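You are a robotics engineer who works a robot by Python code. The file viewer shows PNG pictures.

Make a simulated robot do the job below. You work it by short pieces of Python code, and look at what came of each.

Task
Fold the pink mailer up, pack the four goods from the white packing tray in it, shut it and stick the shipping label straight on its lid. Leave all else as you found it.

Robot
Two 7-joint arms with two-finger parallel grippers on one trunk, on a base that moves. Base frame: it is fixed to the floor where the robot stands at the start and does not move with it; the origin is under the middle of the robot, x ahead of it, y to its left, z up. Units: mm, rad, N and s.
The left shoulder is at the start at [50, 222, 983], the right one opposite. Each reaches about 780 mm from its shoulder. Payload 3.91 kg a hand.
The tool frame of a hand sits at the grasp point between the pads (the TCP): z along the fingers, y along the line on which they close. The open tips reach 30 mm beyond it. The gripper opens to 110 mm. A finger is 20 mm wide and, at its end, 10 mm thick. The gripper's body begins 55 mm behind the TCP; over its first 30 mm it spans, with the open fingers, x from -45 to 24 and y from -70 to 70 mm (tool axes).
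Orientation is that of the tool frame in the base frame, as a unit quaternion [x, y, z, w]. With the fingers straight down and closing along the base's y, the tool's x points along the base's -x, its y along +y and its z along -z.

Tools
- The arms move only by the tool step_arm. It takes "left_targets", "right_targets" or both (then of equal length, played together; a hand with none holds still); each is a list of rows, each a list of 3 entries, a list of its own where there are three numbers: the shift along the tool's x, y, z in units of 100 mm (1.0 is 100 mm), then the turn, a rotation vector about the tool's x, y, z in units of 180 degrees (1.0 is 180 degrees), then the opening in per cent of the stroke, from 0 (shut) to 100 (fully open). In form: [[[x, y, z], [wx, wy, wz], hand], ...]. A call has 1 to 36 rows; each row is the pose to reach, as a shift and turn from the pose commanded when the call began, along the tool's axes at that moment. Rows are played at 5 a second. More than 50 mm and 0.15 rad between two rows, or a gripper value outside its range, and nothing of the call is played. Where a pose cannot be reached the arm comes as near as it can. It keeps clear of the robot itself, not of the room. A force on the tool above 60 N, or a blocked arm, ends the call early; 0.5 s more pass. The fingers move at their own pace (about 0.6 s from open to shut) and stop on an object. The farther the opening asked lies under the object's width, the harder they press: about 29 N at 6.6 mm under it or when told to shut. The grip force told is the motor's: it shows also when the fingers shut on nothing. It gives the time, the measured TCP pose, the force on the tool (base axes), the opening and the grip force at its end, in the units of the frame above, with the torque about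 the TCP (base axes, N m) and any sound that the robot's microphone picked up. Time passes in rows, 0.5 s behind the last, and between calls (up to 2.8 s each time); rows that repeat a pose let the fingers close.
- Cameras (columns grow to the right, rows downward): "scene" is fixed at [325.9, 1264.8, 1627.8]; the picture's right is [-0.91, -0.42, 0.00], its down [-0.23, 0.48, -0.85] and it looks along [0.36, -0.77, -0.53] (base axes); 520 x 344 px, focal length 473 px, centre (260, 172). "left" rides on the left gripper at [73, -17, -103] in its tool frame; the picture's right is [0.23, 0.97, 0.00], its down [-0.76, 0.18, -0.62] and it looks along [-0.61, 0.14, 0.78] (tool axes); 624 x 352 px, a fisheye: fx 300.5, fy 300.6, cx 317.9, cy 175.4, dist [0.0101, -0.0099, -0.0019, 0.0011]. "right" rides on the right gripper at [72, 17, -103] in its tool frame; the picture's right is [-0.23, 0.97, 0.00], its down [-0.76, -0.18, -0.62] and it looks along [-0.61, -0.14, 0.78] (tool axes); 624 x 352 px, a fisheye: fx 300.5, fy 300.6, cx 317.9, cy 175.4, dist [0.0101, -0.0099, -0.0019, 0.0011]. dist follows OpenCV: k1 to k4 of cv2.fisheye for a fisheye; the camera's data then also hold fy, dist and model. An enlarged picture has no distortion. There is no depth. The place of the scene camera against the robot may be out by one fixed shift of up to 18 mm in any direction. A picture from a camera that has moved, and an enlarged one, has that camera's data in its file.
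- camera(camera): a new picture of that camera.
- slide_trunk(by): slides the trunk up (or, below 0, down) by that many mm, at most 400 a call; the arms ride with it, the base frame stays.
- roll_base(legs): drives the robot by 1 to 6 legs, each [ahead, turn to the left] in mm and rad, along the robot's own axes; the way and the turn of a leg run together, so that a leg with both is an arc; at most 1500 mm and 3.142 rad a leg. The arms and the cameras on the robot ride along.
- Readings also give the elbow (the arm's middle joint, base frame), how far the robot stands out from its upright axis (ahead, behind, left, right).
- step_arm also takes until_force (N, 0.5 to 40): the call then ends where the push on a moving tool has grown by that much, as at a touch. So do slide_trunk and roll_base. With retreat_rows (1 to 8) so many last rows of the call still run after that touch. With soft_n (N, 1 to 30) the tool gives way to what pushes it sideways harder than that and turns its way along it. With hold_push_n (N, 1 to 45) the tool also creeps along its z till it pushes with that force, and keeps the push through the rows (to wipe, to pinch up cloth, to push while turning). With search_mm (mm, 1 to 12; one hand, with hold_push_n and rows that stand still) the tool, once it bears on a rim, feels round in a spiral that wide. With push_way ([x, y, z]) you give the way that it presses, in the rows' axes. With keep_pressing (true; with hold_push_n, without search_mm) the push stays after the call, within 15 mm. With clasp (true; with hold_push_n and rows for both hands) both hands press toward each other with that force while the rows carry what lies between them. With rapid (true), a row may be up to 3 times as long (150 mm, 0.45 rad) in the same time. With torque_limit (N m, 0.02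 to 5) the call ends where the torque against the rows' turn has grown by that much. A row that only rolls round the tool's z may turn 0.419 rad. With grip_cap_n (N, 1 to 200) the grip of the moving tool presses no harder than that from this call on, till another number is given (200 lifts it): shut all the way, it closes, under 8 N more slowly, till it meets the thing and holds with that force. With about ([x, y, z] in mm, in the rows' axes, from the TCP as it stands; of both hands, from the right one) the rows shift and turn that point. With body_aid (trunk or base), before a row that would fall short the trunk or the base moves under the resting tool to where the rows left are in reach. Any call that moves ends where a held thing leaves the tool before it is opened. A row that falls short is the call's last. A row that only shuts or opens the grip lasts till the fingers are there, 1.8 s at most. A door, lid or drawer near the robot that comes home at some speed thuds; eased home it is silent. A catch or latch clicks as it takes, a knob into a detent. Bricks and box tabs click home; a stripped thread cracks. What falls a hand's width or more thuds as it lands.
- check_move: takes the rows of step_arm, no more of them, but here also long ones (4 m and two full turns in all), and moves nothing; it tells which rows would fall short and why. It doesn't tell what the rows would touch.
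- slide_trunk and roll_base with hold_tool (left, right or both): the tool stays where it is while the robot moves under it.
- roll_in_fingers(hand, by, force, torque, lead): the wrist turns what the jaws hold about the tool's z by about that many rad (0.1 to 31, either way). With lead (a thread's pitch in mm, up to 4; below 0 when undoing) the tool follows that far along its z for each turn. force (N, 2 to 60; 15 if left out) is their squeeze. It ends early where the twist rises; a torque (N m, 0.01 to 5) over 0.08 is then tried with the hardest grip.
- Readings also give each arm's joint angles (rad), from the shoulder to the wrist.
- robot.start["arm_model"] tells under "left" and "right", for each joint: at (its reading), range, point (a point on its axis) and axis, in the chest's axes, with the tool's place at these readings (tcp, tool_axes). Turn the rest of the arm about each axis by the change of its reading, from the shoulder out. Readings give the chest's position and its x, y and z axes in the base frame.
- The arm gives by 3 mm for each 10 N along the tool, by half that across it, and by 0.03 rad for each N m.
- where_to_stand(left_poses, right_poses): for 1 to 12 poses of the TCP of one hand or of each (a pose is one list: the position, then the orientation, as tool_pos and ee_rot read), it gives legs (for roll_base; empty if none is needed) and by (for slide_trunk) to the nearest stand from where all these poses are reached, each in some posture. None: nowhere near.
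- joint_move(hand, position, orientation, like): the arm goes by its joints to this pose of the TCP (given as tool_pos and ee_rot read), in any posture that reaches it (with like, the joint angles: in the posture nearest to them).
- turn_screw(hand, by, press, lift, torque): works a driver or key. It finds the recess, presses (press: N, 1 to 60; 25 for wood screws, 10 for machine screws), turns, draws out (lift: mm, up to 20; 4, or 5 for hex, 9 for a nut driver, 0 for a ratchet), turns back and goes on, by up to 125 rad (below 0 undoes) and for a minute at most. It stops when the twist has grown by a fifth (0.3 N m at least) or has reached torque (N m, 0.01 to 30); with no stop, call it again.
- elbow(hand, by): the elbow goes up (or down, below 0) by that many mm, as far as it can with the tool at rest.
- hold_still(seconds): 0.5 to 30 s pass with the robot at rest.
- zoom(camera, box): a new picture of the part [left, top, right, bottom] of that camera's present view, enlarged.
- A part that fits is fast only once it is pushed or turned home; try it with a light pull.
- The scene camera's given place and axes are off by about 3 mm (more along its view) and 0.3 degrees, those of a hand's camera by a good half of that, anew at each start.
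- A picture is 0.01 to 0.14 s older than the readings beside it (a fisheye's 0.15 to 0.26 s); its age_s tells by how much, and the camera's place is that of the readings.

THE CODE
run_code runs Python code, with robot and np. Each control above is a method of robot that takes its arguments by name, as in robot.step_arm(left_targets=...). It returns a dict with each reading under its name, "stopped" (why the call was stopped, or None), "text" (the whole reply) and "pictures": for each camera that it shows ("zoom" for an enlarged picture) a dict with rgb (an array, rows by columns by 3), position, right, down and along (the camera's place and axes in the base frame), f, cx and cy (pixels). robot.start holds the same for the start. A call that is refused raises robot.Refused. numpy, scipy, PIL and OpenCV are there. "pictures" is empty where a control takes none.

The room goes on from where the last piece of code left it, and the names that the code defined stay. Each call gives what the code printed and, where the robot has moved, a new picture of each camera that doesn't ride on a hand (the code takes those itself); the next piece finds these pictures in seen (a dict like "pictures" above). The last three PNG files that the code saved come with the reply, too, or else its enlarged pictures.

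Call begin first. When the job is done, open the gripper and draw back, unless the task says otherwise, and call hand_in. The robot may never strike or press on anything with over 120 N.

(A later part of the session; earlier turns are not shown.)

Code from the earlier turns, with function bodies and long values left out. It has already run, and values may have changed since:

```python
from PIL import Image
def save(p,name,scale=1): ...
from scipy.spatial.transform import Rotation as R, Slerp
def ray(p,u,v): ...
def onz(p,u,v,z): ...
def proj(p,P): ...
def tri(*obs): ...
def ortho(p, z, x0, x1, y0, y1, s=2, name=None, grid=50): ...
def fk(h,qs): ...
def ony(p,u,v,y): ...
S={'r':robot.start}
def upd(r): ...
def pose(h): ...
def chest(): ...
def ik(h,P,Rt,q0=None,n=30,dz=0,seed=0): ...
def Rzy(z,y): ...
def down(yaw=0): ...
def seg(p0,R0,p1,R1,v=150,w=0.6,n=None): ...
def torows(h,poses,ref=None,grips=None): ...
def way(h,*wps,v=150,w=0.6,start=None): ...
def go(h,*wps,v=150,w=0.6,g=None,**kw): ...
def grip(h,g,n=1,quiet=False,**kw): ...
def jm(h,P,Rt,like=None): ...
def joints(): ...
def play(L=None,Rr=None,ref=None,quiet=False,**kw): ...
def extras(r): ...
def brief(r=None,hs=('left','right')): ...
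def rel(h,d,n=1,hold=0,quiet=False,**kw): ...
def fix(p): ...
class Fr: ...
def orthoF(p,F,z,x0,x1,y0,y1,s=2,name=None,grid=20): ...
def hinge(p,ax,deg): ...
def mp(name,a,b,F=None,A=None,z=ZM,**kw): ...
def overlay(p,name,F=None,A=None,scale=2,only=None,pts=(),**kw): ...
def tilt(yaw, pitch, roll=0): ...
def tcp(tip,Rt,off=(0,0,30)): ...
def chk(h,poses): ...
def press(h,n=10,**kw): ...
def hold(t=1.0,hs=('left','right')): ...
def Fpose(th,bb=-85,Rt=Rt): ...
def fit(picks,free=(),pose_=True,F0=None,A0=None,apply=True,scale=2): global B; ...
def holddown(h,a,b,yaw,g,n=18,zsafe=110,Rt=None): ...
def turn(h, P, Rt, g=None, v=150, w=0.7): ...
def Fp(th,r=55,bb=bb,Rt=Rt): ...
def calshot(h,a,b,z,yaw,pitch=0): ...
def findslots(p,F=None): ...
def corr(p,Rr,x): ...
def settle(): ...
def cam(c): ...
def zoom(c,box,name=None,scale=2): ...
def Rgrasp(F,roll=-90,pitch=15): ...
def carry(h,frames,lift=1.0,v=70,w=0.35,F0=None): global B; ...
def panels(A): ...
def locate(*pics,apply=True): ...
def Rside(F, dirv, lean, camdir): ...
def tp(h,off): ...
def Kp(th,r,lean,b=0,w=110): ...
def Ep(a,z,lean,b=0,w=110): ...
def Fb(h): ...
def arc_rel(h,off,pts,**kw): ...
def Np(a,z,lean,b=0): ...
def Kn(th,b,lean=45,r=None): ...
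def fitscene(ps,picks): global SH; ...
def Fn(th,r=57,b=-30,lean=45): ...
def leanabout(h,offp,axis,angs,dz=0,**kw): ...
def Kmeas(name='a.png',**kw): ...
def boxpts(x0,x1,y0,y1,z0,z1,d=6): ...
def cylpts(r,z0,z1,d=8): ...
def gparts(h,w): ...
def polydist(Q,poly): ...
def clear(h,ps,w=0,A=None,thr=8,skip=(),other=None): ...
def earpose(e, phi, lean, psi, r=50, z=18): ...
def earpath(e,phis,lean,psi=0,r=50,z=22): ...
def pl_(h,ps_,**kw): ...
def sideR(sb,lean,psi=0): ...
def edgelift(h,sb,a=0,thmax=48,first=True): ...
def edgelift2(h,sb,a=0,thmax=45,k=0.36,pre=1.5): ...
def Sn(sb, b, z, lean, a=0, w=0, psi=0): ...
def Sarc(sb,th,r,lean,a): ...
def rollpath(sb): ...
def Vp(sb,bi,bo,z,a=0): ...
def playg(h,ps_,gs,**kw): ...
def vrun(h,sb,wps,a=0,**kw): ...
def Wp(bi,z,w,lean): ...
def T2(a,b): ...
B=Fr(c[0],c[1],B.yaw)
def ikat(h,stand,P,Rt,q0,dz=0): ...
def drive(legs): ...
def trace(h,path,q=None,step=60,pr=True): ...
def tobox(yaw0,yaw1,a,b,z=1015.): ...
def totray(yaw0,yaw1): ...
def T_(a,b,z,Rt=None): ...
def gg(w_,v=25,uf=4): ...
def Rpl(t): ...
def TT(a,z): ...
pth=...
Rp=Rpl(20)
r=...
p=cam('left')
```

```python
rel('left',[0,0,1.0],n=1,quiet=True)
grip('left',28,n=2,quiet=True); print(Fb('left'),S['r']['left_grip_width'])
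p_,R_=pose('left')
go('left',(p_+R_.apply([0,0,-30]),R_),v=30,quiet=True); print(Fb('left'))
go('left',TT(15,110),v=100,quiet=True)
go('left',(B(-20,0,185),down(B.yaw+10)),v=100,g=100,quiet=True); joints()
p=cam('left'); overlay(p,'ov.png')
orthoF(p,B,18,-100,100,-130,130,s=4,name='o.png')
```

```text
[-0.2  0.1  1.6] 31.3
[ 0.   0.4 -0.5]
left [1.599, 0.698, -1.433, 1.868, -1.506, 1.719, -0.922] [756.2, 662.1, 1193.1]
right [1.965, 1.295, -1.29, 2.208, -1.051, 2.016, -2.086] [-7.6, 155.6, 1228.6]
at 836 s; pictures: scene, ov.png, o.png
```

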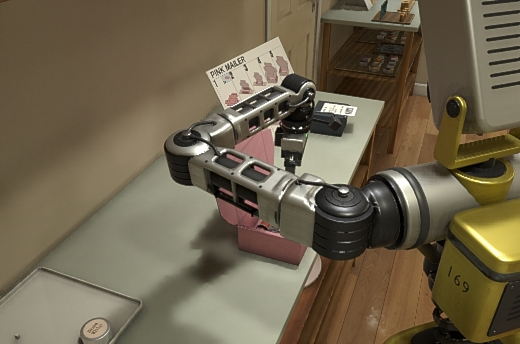

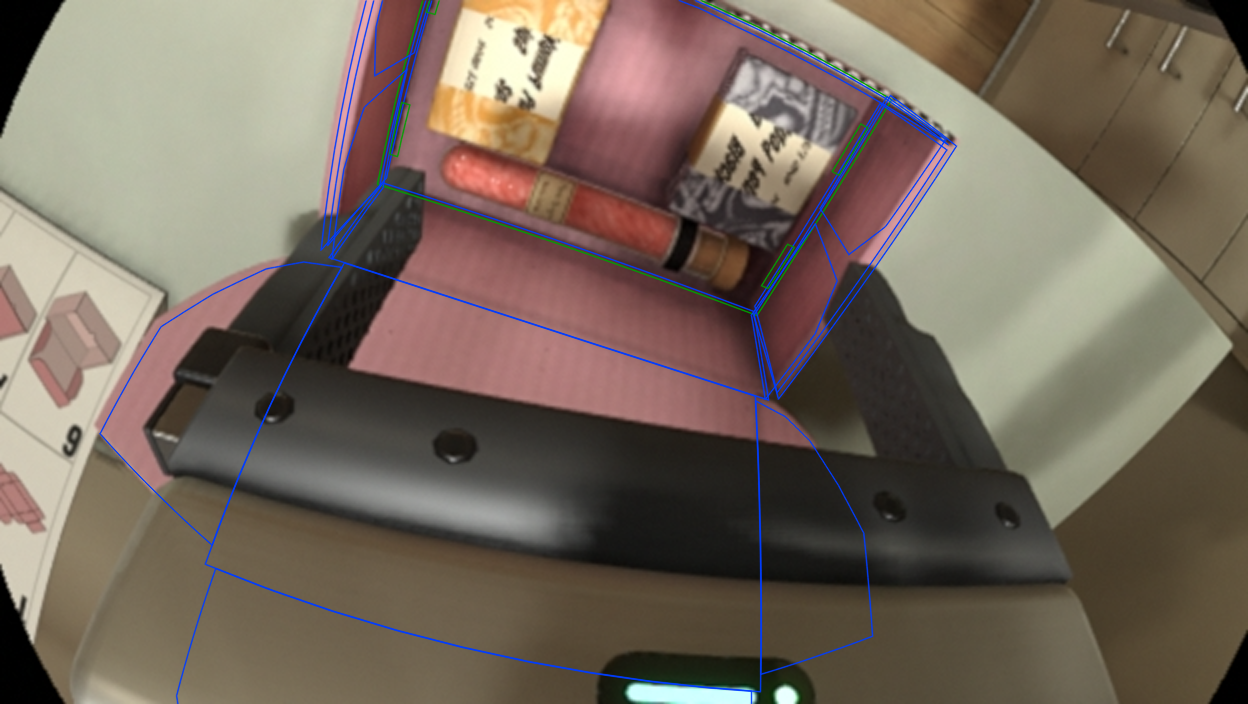

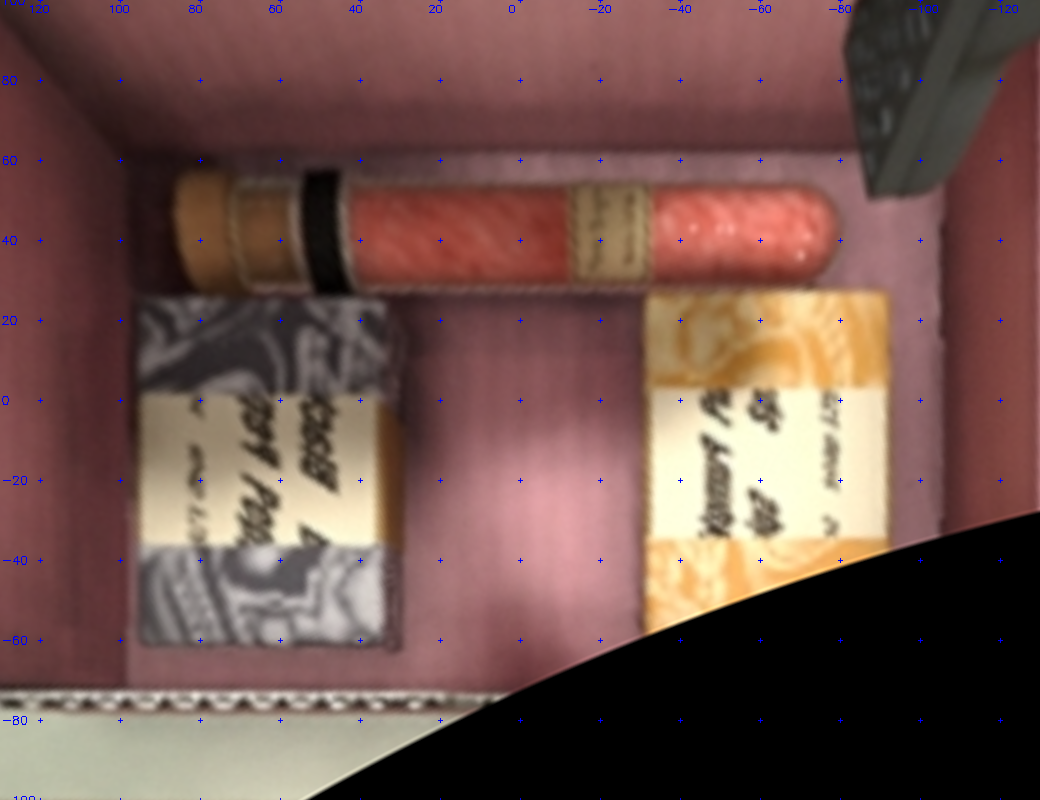

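```python
grip('left',0,n=1,quiet=True,grip_cap_n=20)
go('left',T_(0,1,100),T_(5,1,40),v=100,quiet=True)
gg(T_(7,1,11)); gg(T_(33,1,11),v=15,uf=2.5)
Rv=down(B.yaw)
go('left',T_(20,1,14),T_(10,1,50),v=70,quiet=True)
def drag(b,a0=-25,da=17):
    go('left',T_(a0,b,50,Rv),T_(a0,b,33,Rv),v=80,quiet=True)
    gg(T_(a0,b,20,Rv),v=8,uf=2)
    p_,R_=pose('left')
    r=play(L=[(p_,R_)]*3+seg(p_,R_,p_+B.R.apply([da,0,0]),R_,n=8),hold_push_n=3.5,quiet=True); print(tp('left',[0,0,30]),Fb('left'),r['stopped'])
    rel('left',[0,0,25],n=2,quiet=True)
drag(-60)
go('left',(B(-20,0,185),down(B.yaw+10)),v=120,quiet=True)
p=cam('left'); overlay(p,'ov.png')
orthoF(p,B,26,-100,100,-130,130,s=4,name='o.png')
```

```text
[ 6.6  0.8 12.5] [ 0.2 -0.3  0. ] None
[33.6  0.8  9.7] [ 0.2  0.9 -0.2] None
  >> ["stopped in row 8 (left hand): the force on the tool changed by as much as was asked; the commanded pose now lies on the row's line, as far along as the tool got"]
[-26.  -60.5  27.8] [-0.6  0.   0.9] stopped in row 8 (left hand): the force on the tool changed by as much as was asked; the commanded pose now lies on the row's line, as far along as the tool got
[-11.9 -60.   27.4] [-0.6 -0.1  1.7] None
at 856 s; pictures: scene, ov.png, o.png
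```

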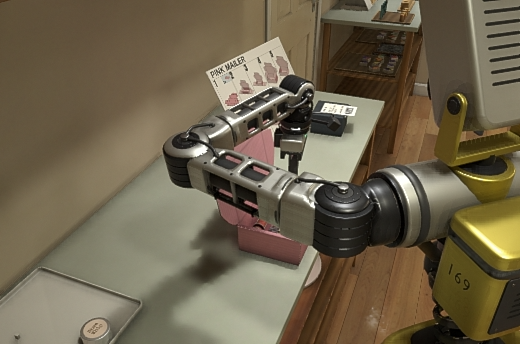

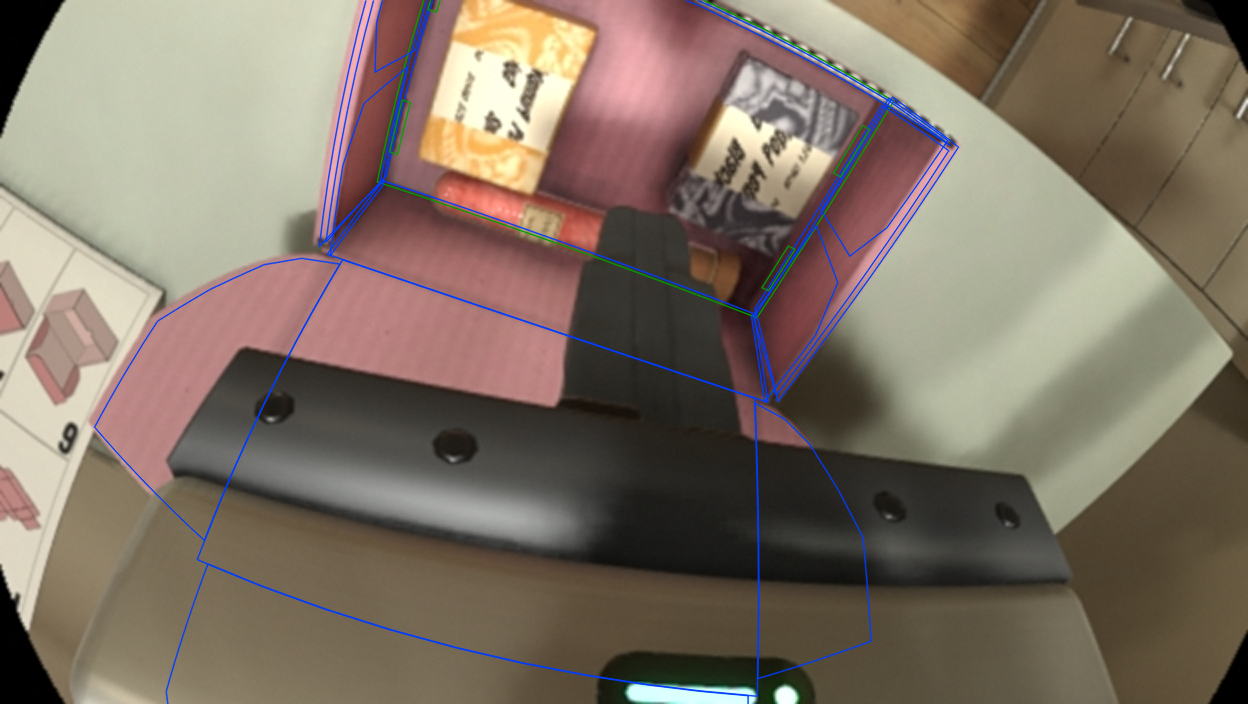

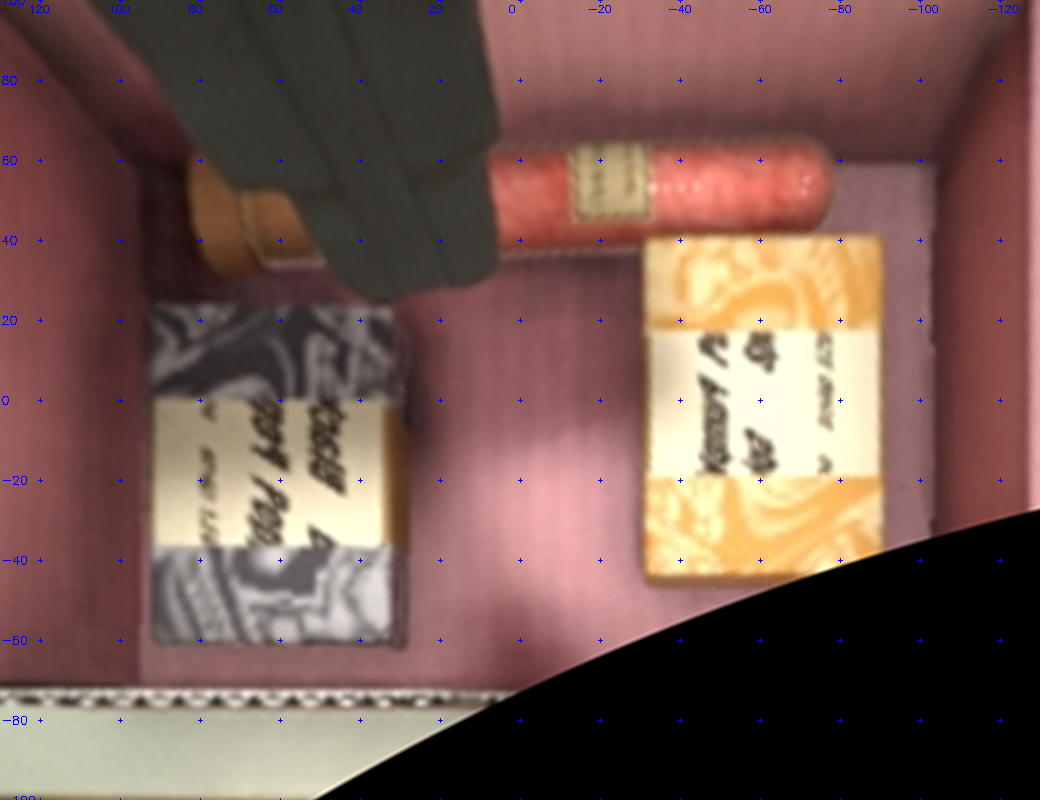

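```python
drag(63,da=16)
go('left',(B(-20,0,185),down(B.yaw+10)),v=120,g=100,quiet=True)
p=cam('left'); orthoF(p,B,26,-100,100,-130,130,s=4,name='o.png')
jr=np.array([872.5,858.5]); Rj=down(60)
pth=totray(13,55)+[(np.r_[jr,975.],Rj)]
chk('left',pth+[(np.r_[jr,903.],Rj)])
go('left',*pth,v=150,g=68,quiet=True); go('left',(np.r_[jr,960.],Rj),v=50,quiet=True); joints()
p=cam('left'); save(p,'l.png',2); ortho(p,895,820,930,800,920,s=4,grid=25,name='o2.png'); print(pose('left')[0])
```

```text
>> ["stopped in row 6 (left hand): the force on the tool changed by as much as was asked; the commanded pose now lies on the row's line, as far along as the tool got"]
[-25.8  62.5  27.7] [-0.6  1.1  0.1] stopped in row 6 (left hand): the force on the tool changed by as much as was asked; the commanded pose now lies on the row's line, as far along as the tool got
[-9.5 62.6 26.5] [-2.5  0.8  5. ] None
every row is in reach
left [1.337, 1.927, -1.552, 1.607, -1.497, 1.374, -1.602] [613.7, 971.9, 1202.6]
right [1.97, 1.297, -1.297, 2.21, -1.052, 2.011, -2.087] [-6.0, 153.8, 1228.8]
[871.7 857.2 958.2]
at 872 s; pictures: scene, o.png, l.png, o2.png
```

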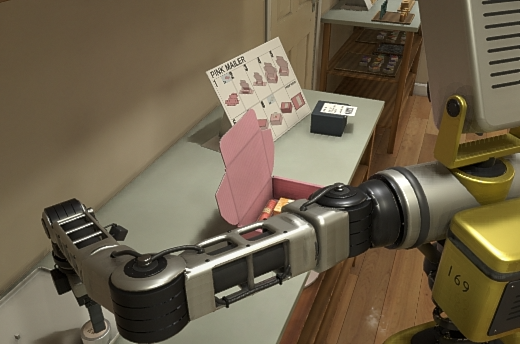

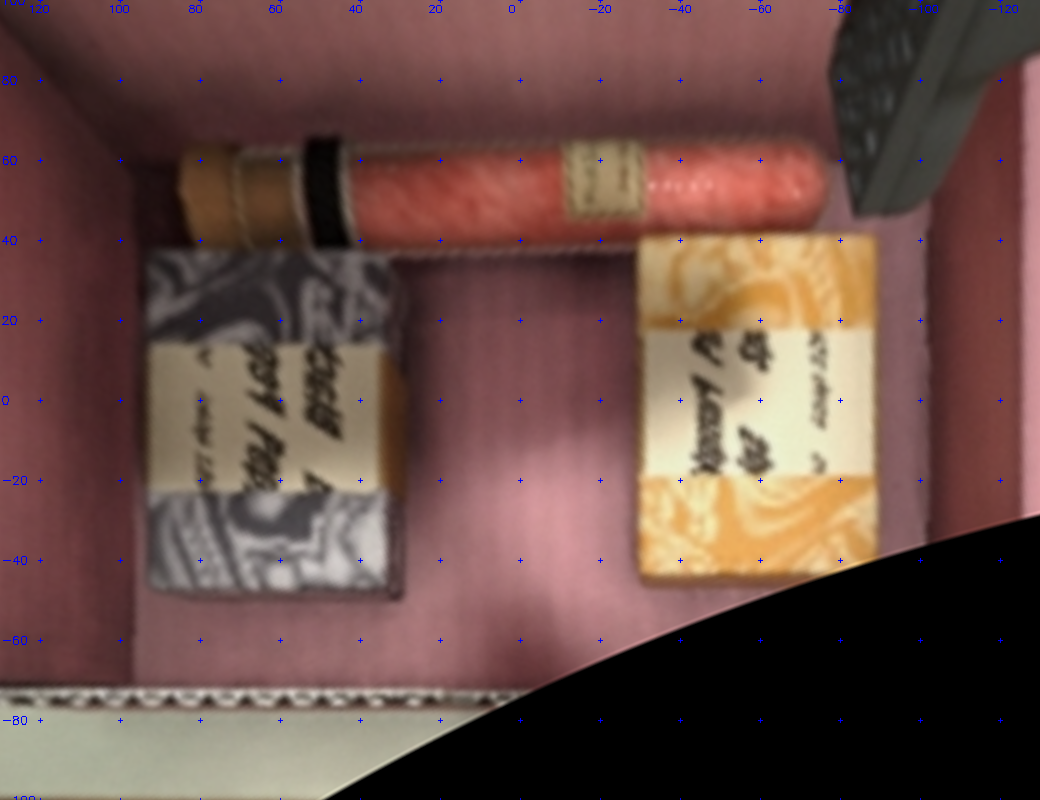

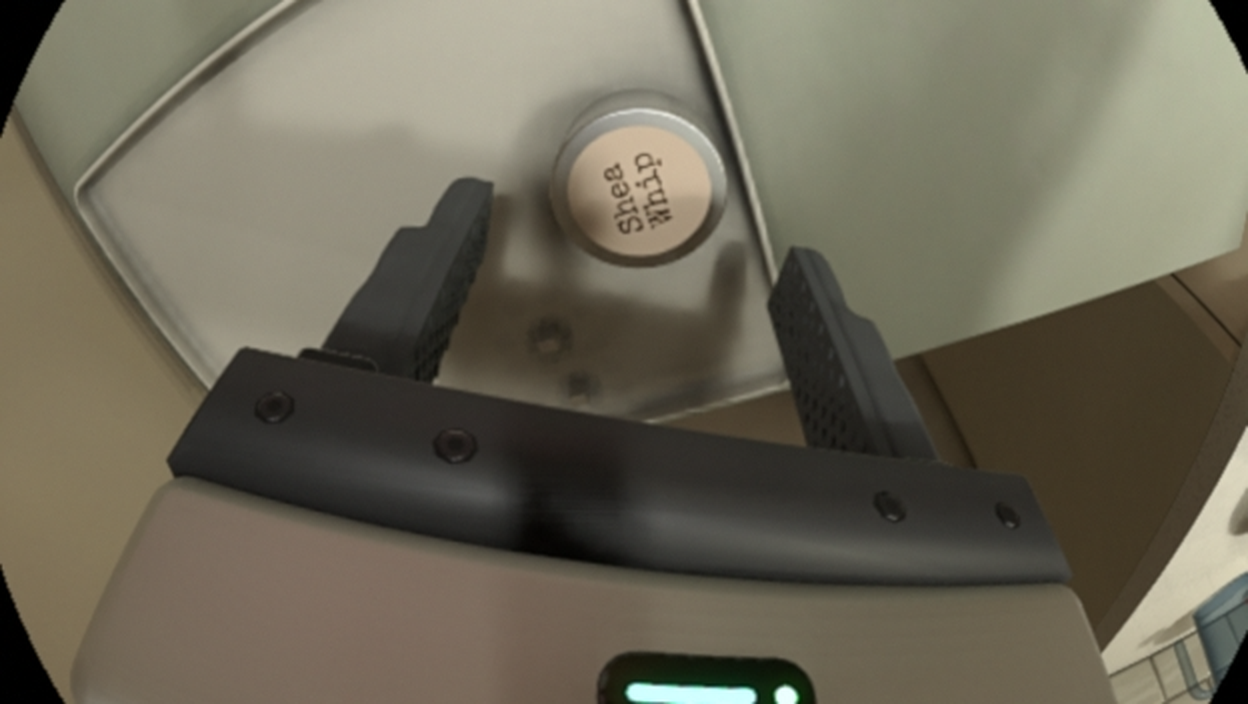

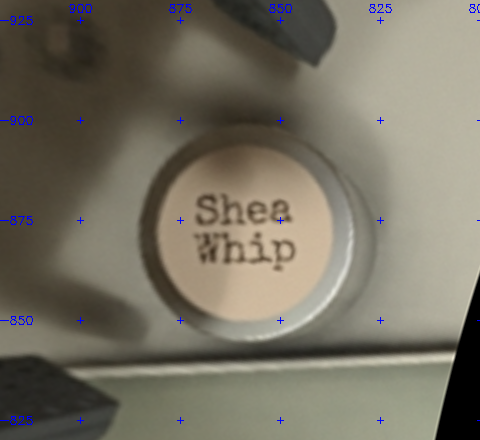

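```python
jr=np.array([872.,858.6]); Rj=down(15)
go('left',(np.r_[jr,940.],Rj),v=60,quiet=True,g=64)
go('left',(np.r_[jr,932.],Rj),v=40,quiet=True)
r=go('left',(np.r_[jr,903.],Rj),v=20,until_force=3)
if not r['stopped']:
    grip('left',0,n=2,grip_cap_n=18)
    rel('left',[0,0,15],n=3); rel('left',[-5,-10,85],n=4)
p=cam('left'); save(p,'l.png',2)
pth=tobox(15,B.yaw+90,-5,2)
for w_ in way('left',*pth): 
    c=clear('left',w_,55,thr=15)
    if c: print(w_[0].round(),c)
chk('left',pth+[(B(-5,2,40),down(B.yaw+90))]); print(clear('left',(B(-5,2,40),down(B.yaw+90)),62,thr=12))
```

```text
t=877
 l p=[872.2 857.7 904. ] z=[0.0, -0.0, -1.0] y=[-0.26, 0.97, -0.0] F=[-0.2  0.1 -0.1] T=[-0.03, 0.01, 0.05] w=70.1 g=0
 r p=[ 246.7  197.3 1170.3] z=[0.0, 0.0, -1.0] y=[0.73, 0.68, 0.0] F=[-0.7 -0.6 -0.8] T=[-0.02, -0.01, 0.0] w=110.1 g=0
t=878
 l p=[872.2 857.7 904. ] z=[0.0, -0.0, -1.0] y=[-0.26, 0.97, -0.0] F=[ 0.  -0.1  0. ] T=[-0.03, -0.03, 0.02] w=53.9 g=16
 r p=[ 246.8  197.2 1170.3] z=[0.0, 0.0, -1.0] y=[0.73, 0.68, 0.0] F=[-0.3 -0.3 -0.1] T=[0.01, 0.01, 0.04] w=110.1 g=0
t=879
 l p=[872.9 858.8 920. ] z=[0.0, -0.0, -1.0] y=[-0.26, 0.97, -0.0] F=[-0.4  0.5  0.2] T=[-0.01, -0.04, 0.02] w=53.9 g=16
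t=880
 l p=[ 868.2  850.2 1002.6] z=[0.0, -0.0, -1.0] y=[-0.26, 0.97, -0.0] F=[ 0.5 -0.1 -0.4] T=[0.0, 0.03, -0.01] w=53.9 g=16
every row is in reach
{'f1/table': 11, 'f1/B': 8, 'f2/table': 11, 'f2/B': 8}
at 881 s; pictures: scene, l.png
```

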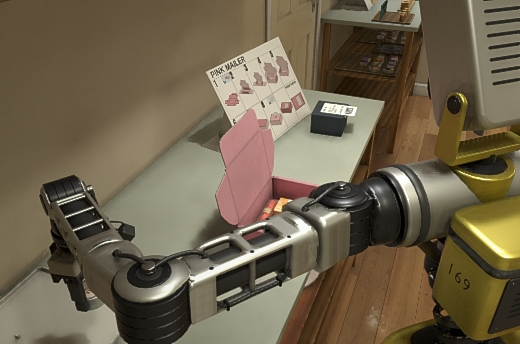

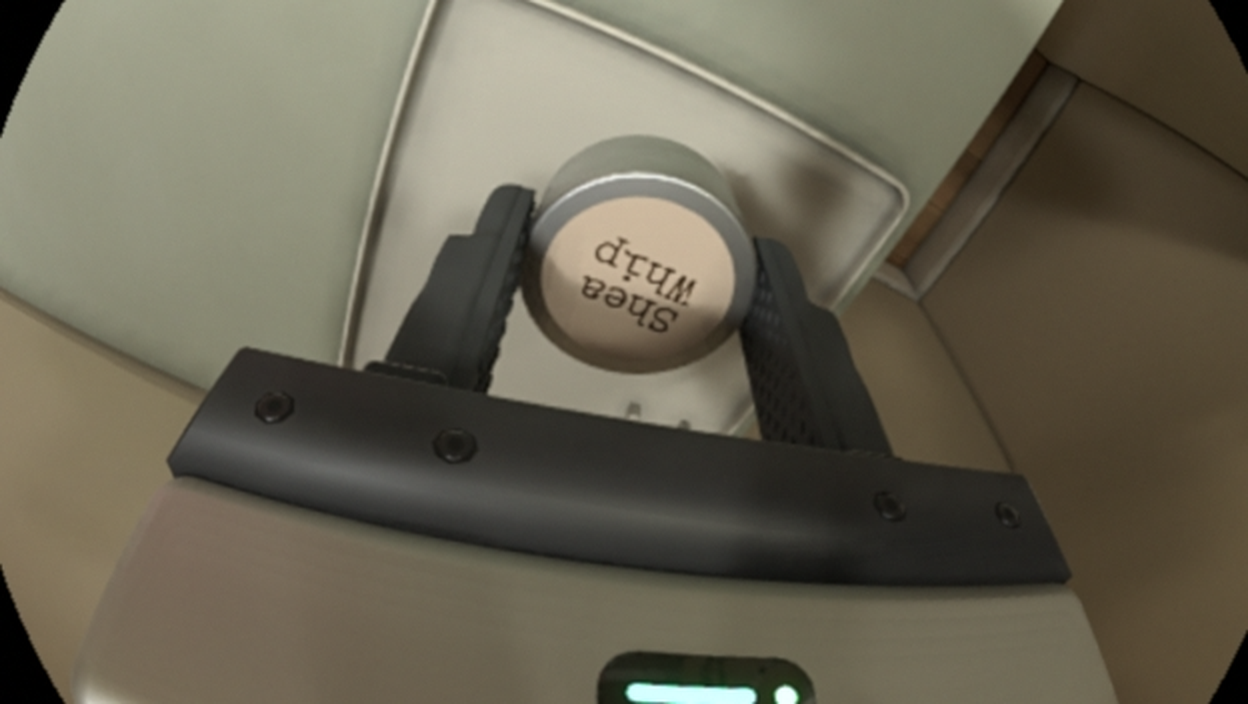

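```python
Rb=down(B.yaw+90)
pth=tobox(15,B.yaw+90,-4,1.5,z=1020)
go('left',*pth,v=130,quiet=True)
go('left',(B(-4,1.5,90),Rb),v=60,quiet=True); print(tp('left',[0,0,0]))
go('left',(B(-4,1.5,80),Rb),v=30,quiet=True); print(tp('left',[0,0,0])); joints()
p=cam('left'); overlay(p,'ov.png')
r=go('left',(B(-4,1.5,38),Rb),v=15,until_force=3); print(tp('left',[0,0,0]),Fb('left'))
p=cam('left'); save(p,'l.png',2)
```

```text
[-6.4  1.3 89.5]
[-2.4  3.7 81.1]
left [1.37, 0.738, -1.506, 1.841, -1.733, 1.539, 0.405] [754.2, 674.0, 1144.5]
right [1.969, 1.302, -1.304, 2.217, -1.058, 2.004, -2.089] [-8.2, 153.4, 1232.6]
  >> ["stopped in row 15 (left hand): the force on the tool changed by as much as was asked; the commanded pose now lies on the row's line, as far along as the tool got"]
t=892
 l p=[673.9 397.3 902. ] z=[0.0, -0.0, -1.0] y=[-1.0, -0.06, 0.0] F=[-0.5  0.1  0.9] T=[-0.05, -0.01, 0.05] w=53.9 g=16
 r p=[ 246.7  197.3 1170.2] z=[0.0, 0.0, -1.0] y=[0.73, 0.68, 0.0] F=[ 0.3  0.2 -0.2] T=[-0.01, 0.03, 0.0] w=110.1 g=0
[-3.2  1.  41.5] [-0.5  0.1  0.9]
at 893 s; pictures: scene, ov.png, l.png
```

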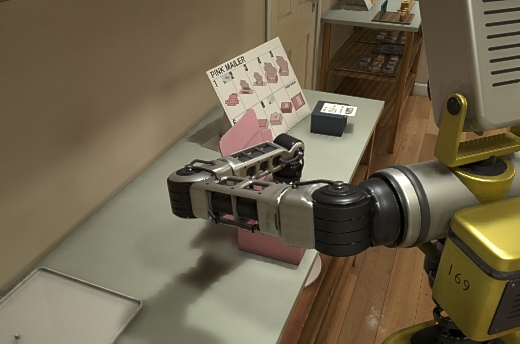

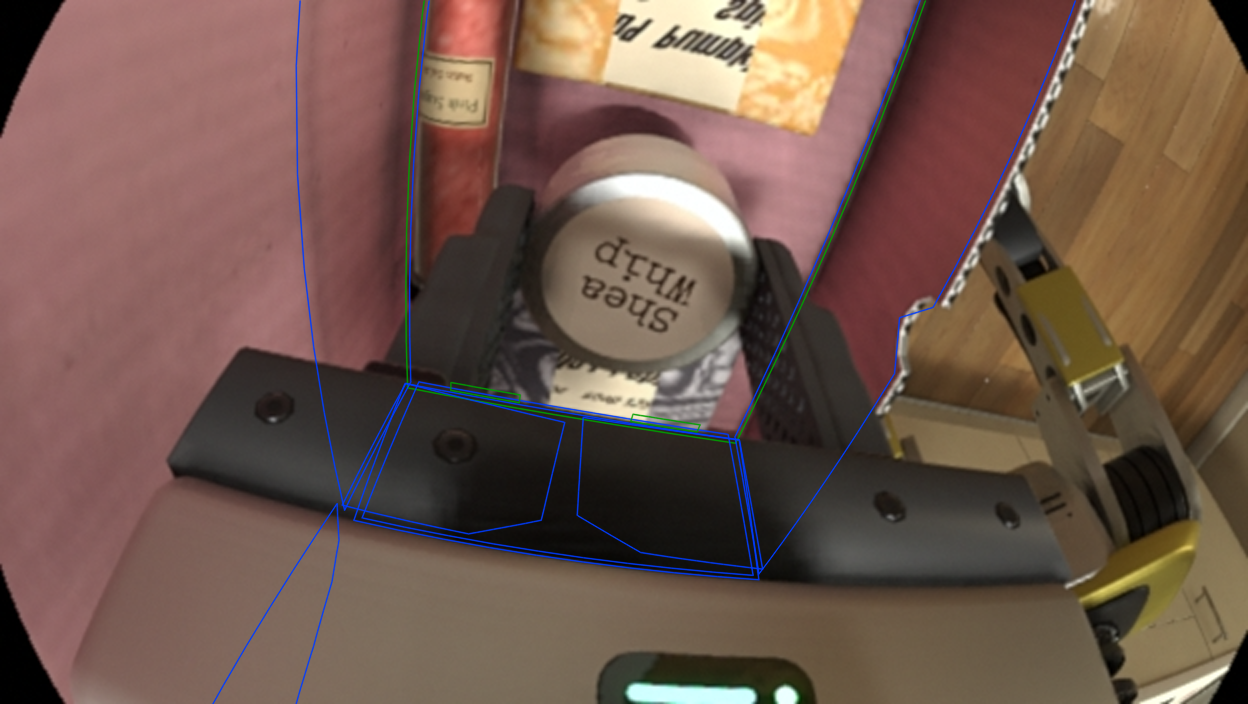

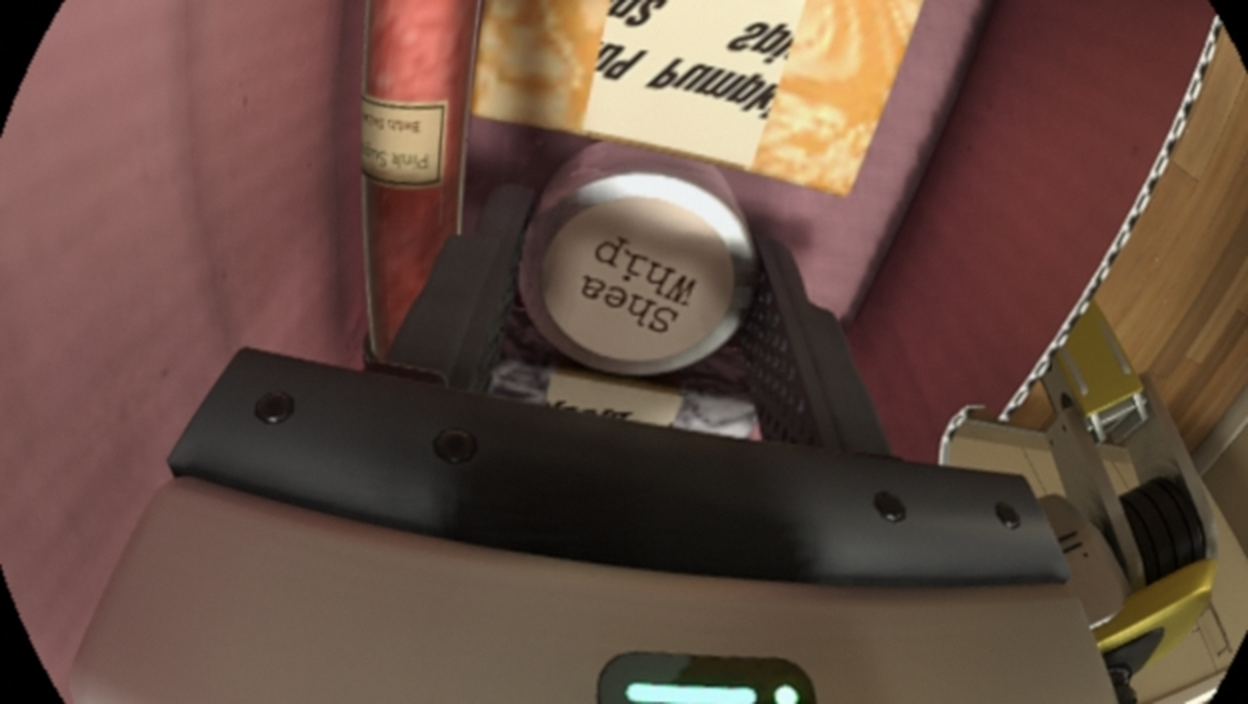

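```python
grip('left',56,n=2,quiet=True,grip_cap_n=200); print(Fb('left'),S['r']['left_grip_width'])
go('left',(B(-3.5,1,80),Rb),v=40,quiet=True); print(Fb('left'))
go('left',(B(-10,0,150),Rb),v=100,quiet=True)
go('left',(B(-55,-10,215),down(B.yaw-10)),v=100,g=100,quiet=True); joints()
p=cam('left'); overlay(p,'ov.png')
go('left',(B(-110,-70,290),down(B.yaw-22)),v=100,quiet=True); joints()
ps=zoom('scene',[200,30,320,150],'s.png')
```

```text
[-1.   0.3 -0.6] 61.7
[-0.1  0.8 -0.6]
left [1.648, 0.618, -1.396, 1.887, -1.445, 1.756, -1.157] [748.3, 638.7, 1208.8]
right [1.97, 1.3, -1.304, 2.213, -1.056, 2.007, -2.089] [-5.8, 153.4, 1229.5]
left [1.869, 0.319, -1.447, 1.585, -1.278, 1.782, -1.332] [704.0, 566.6, 1275.5]
right [1.969, 1.3, -1.304, 2.217, -1.058, 2.005, -2.089] [-5.4, 157.9, 1232.0]
at 902 s; pictures: scene, ov.png, s.png
```

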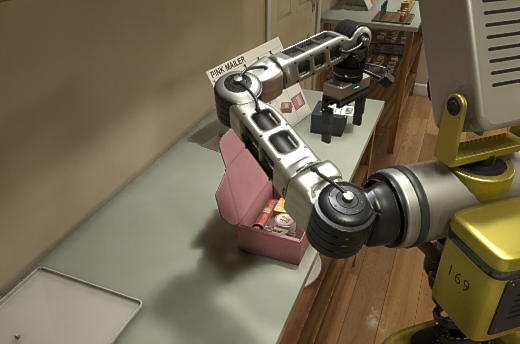

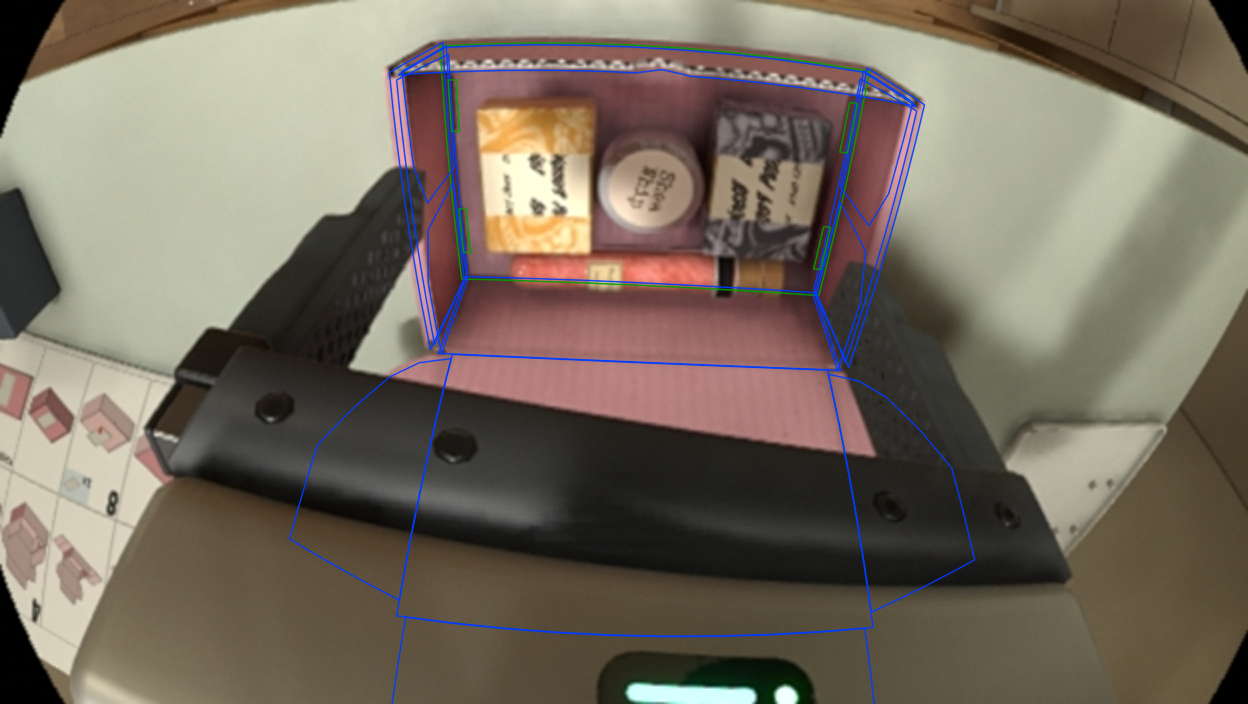

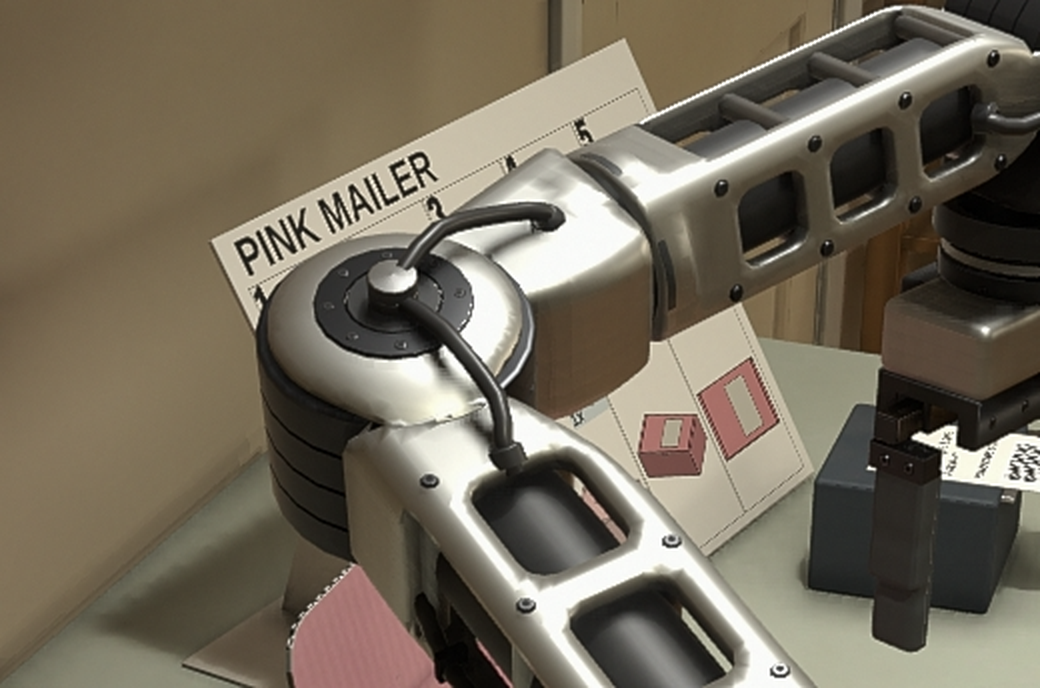

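```python
p=cam('right'); save(p,'r.png',2)
print(S['r']['robot x, y, heading'],S['r']['stands out'])
p=cam('left'); save(p,'l.png',2)
```

```text
[268.2, 598.1, -0.819] [462.0, 293.0, 357.0, 569.0]
at 902 s; pictures: r.png, l.png
```

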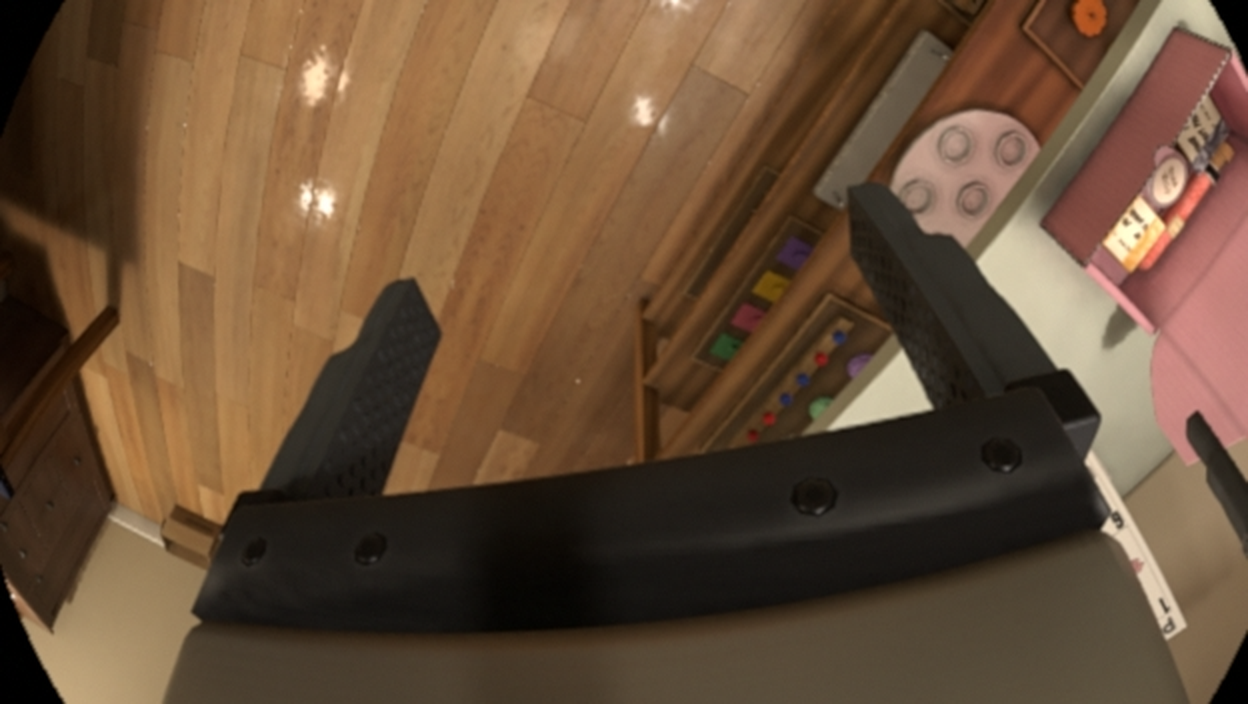

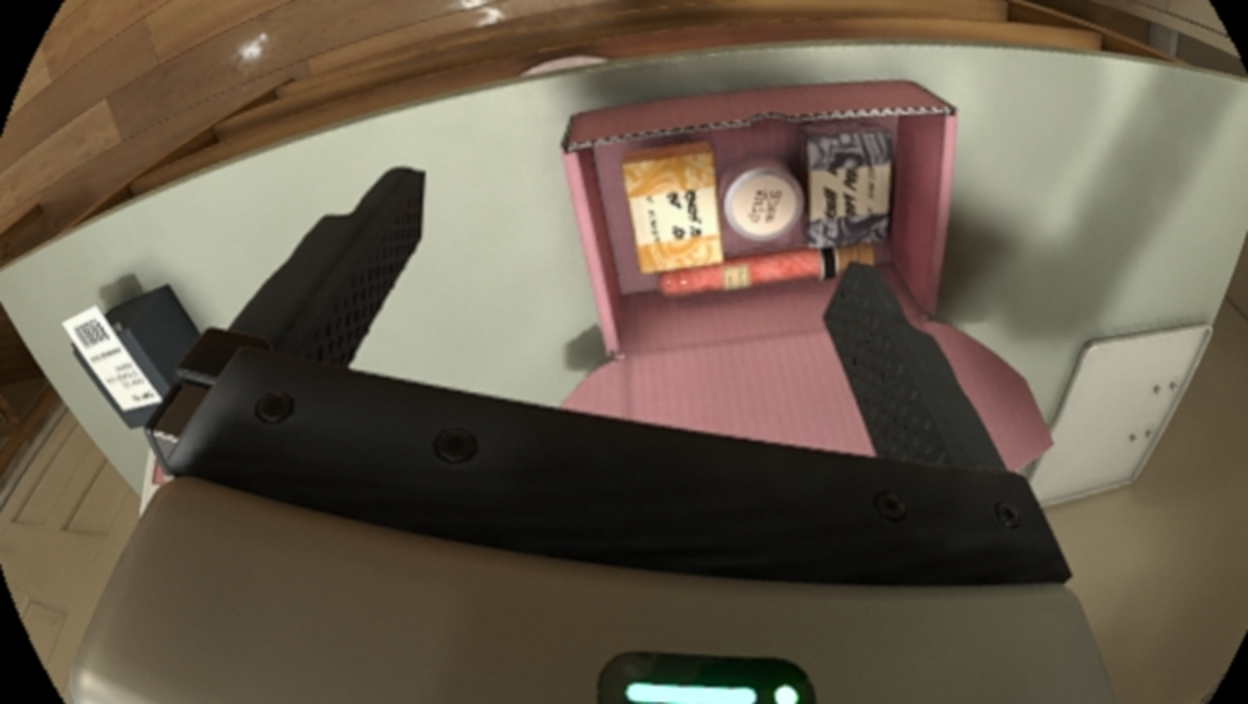

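```python
x,y,hd=S['r']['robot x, y, heading']; tg=B(-430,0,0)[:2]; d=tg-[x,y]; an=np.arctan2(d[1],d[0]); print(tg,an,np.hypot(*d))
drive([[0,float(an-hd)],[float(np.hypot(*d)),0]])
x,y,hd=S['r']['robot x, y, heading']
drive([[0,float(np.radians(B.yaw)-hd)]])
brief(); joints()
p=cam('left'); overlay(p,'ov.png')
```

```text
[247.9 370.9] -1.659788705637073 228.13187956869467
[245.2, 384.5, -1.685] [462.0, 293.0, 356.0, 569.0] [241.9, 384.5, 1187.7]
[241.9, 384.0, 0.046] [462.0, 293.0, 356.0, 569.0] [241.9, 384.3, 1187.7]
t=911
 l p=[ 654.3  434.1 1148.5] z=[0.0, 0.01, -1.0] y=[-0.52, 0.86, 0.01] F=[ 0.6 -0.2  0.2] T=[0.01, -0.04, 0.03] w=109.8 g=0
 r p=[ 537.8  108.7 1169.3] z=[0.0, 0.0, -1.0] y=[-0.04, 1.0, -0.0] F=[ 0.8 -0.5  0.9] T=[-0.02, 0.01, 0.03] w=110.1 g=0
left [1.869, 0.319, -1.447, 1.588, -1.278, 1.784, -1.33] [551.4, 696.0, 1274.7]
right [1.967, 1.302, -1.3, 2.218, -1.058, 2.005, -2.089] [404.8, -112.5, 1231.6]
at 912 s; pictures: scene, ov.png
```

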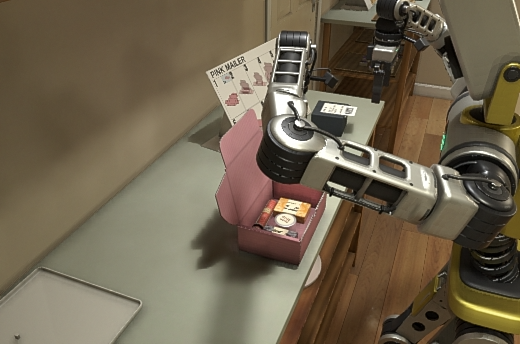

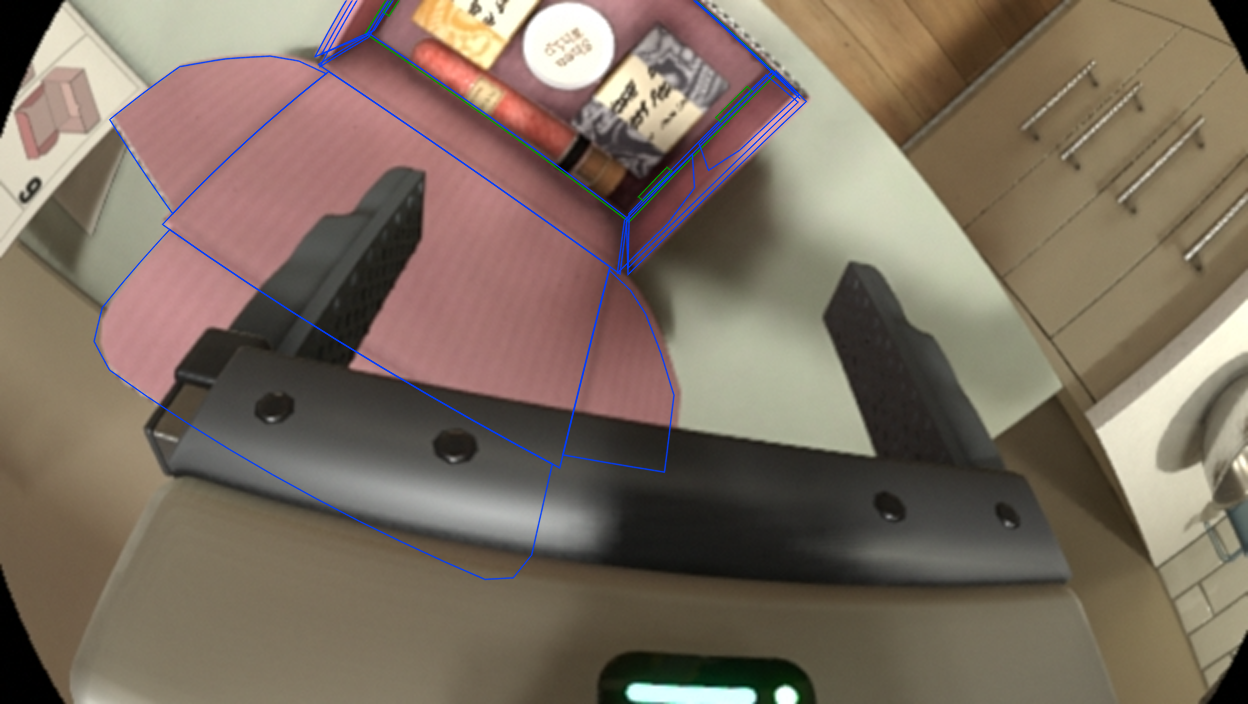

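```python
VL=(B(-70,150,250),tilt(B.yaw-25,25)); VR=(B(-70,-150,250),tilt(B.yaw+25,25))
chk('left',[VL]); chk('right',[VR])
play(L=way('left',VL,v=120),Rr=way('right',VR,v=120)); joints()
pl=cam('left'); pr=cam('right'); overlay(pl,'ovl.png'); overlay(pr,'ovr.png')
```

```text
every row is in reach
every row is in reach
t=914
 l p=[ 598.2  544.4 1112.2] z=[0.39, -0.16, -0.91] y=[0.37, 0.93, -0.0] F=[ 0.2  0.1 -0.1] T=[-0.01, 0.01, -0.01] w=109.8 g=0
 r p=[ 615.2  241.1 1113.4] z=[0.37, 0.2, -0.91] y=[-0.48, 0.88, 0.0] F=[-0.2  0.7 -0.4] T=[0.0, -0.01, 0.0] w=110.1 g=0
left [1.737, 0.946, -1.346, 2.347, -1.609, 1.518, -2.152] [457.1, 849.0, 1227.1]
right [1.752, 1.028, -1.361, 2.351, -1.585, 1.487, -2.244] [481.4, -73.4, 1224.5]
at 914 s; pictures: scene, ovl.png, ovr.png
```

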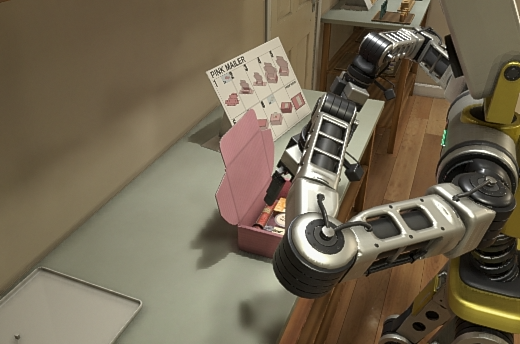

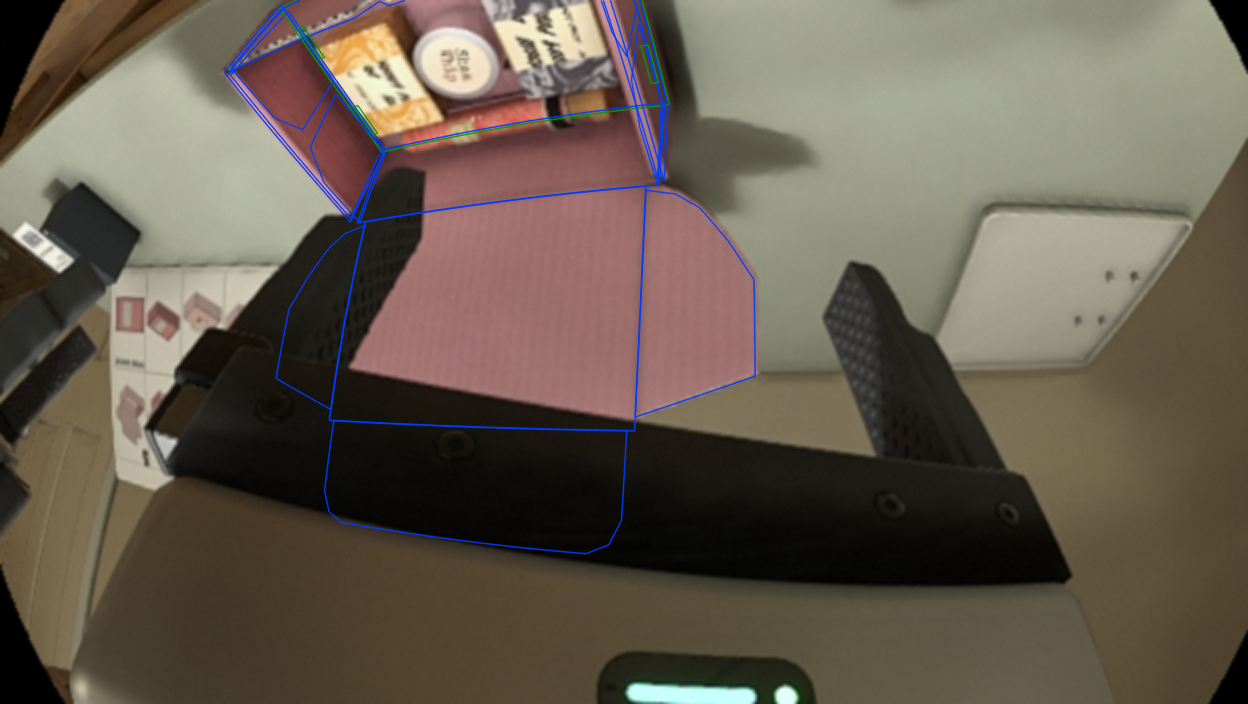

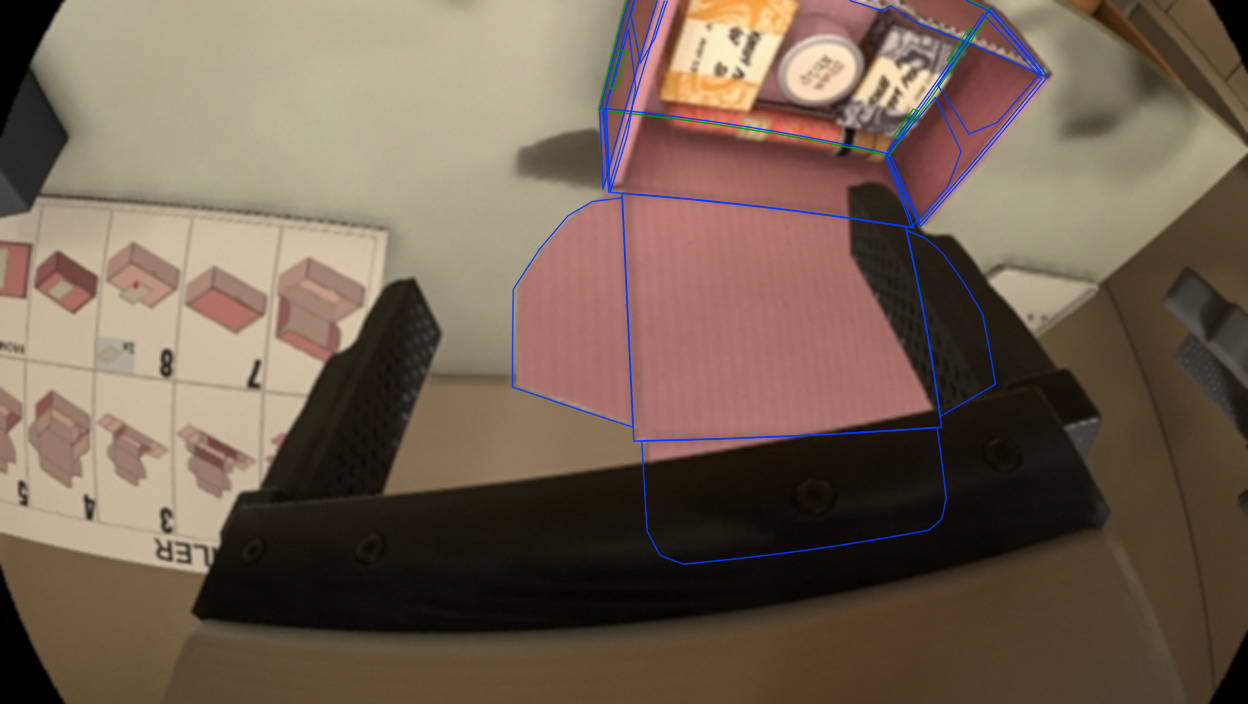

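```python
zl=zoom('left',[105,0,395,220]); zr=zoom('right',[245,0,535,230])
overlay(zl,'ovl.png'); overlay(zr,'ovr.png')
zc=zoom('right',[0,85,200,215])
Image.fromarray(zc['rgb']).rotate(180).resize((1100,1100),Image.LANCZOS).save('c.png')
```

```text
at 914 s; pictures: ovl.png, ovr.png, c.png
```

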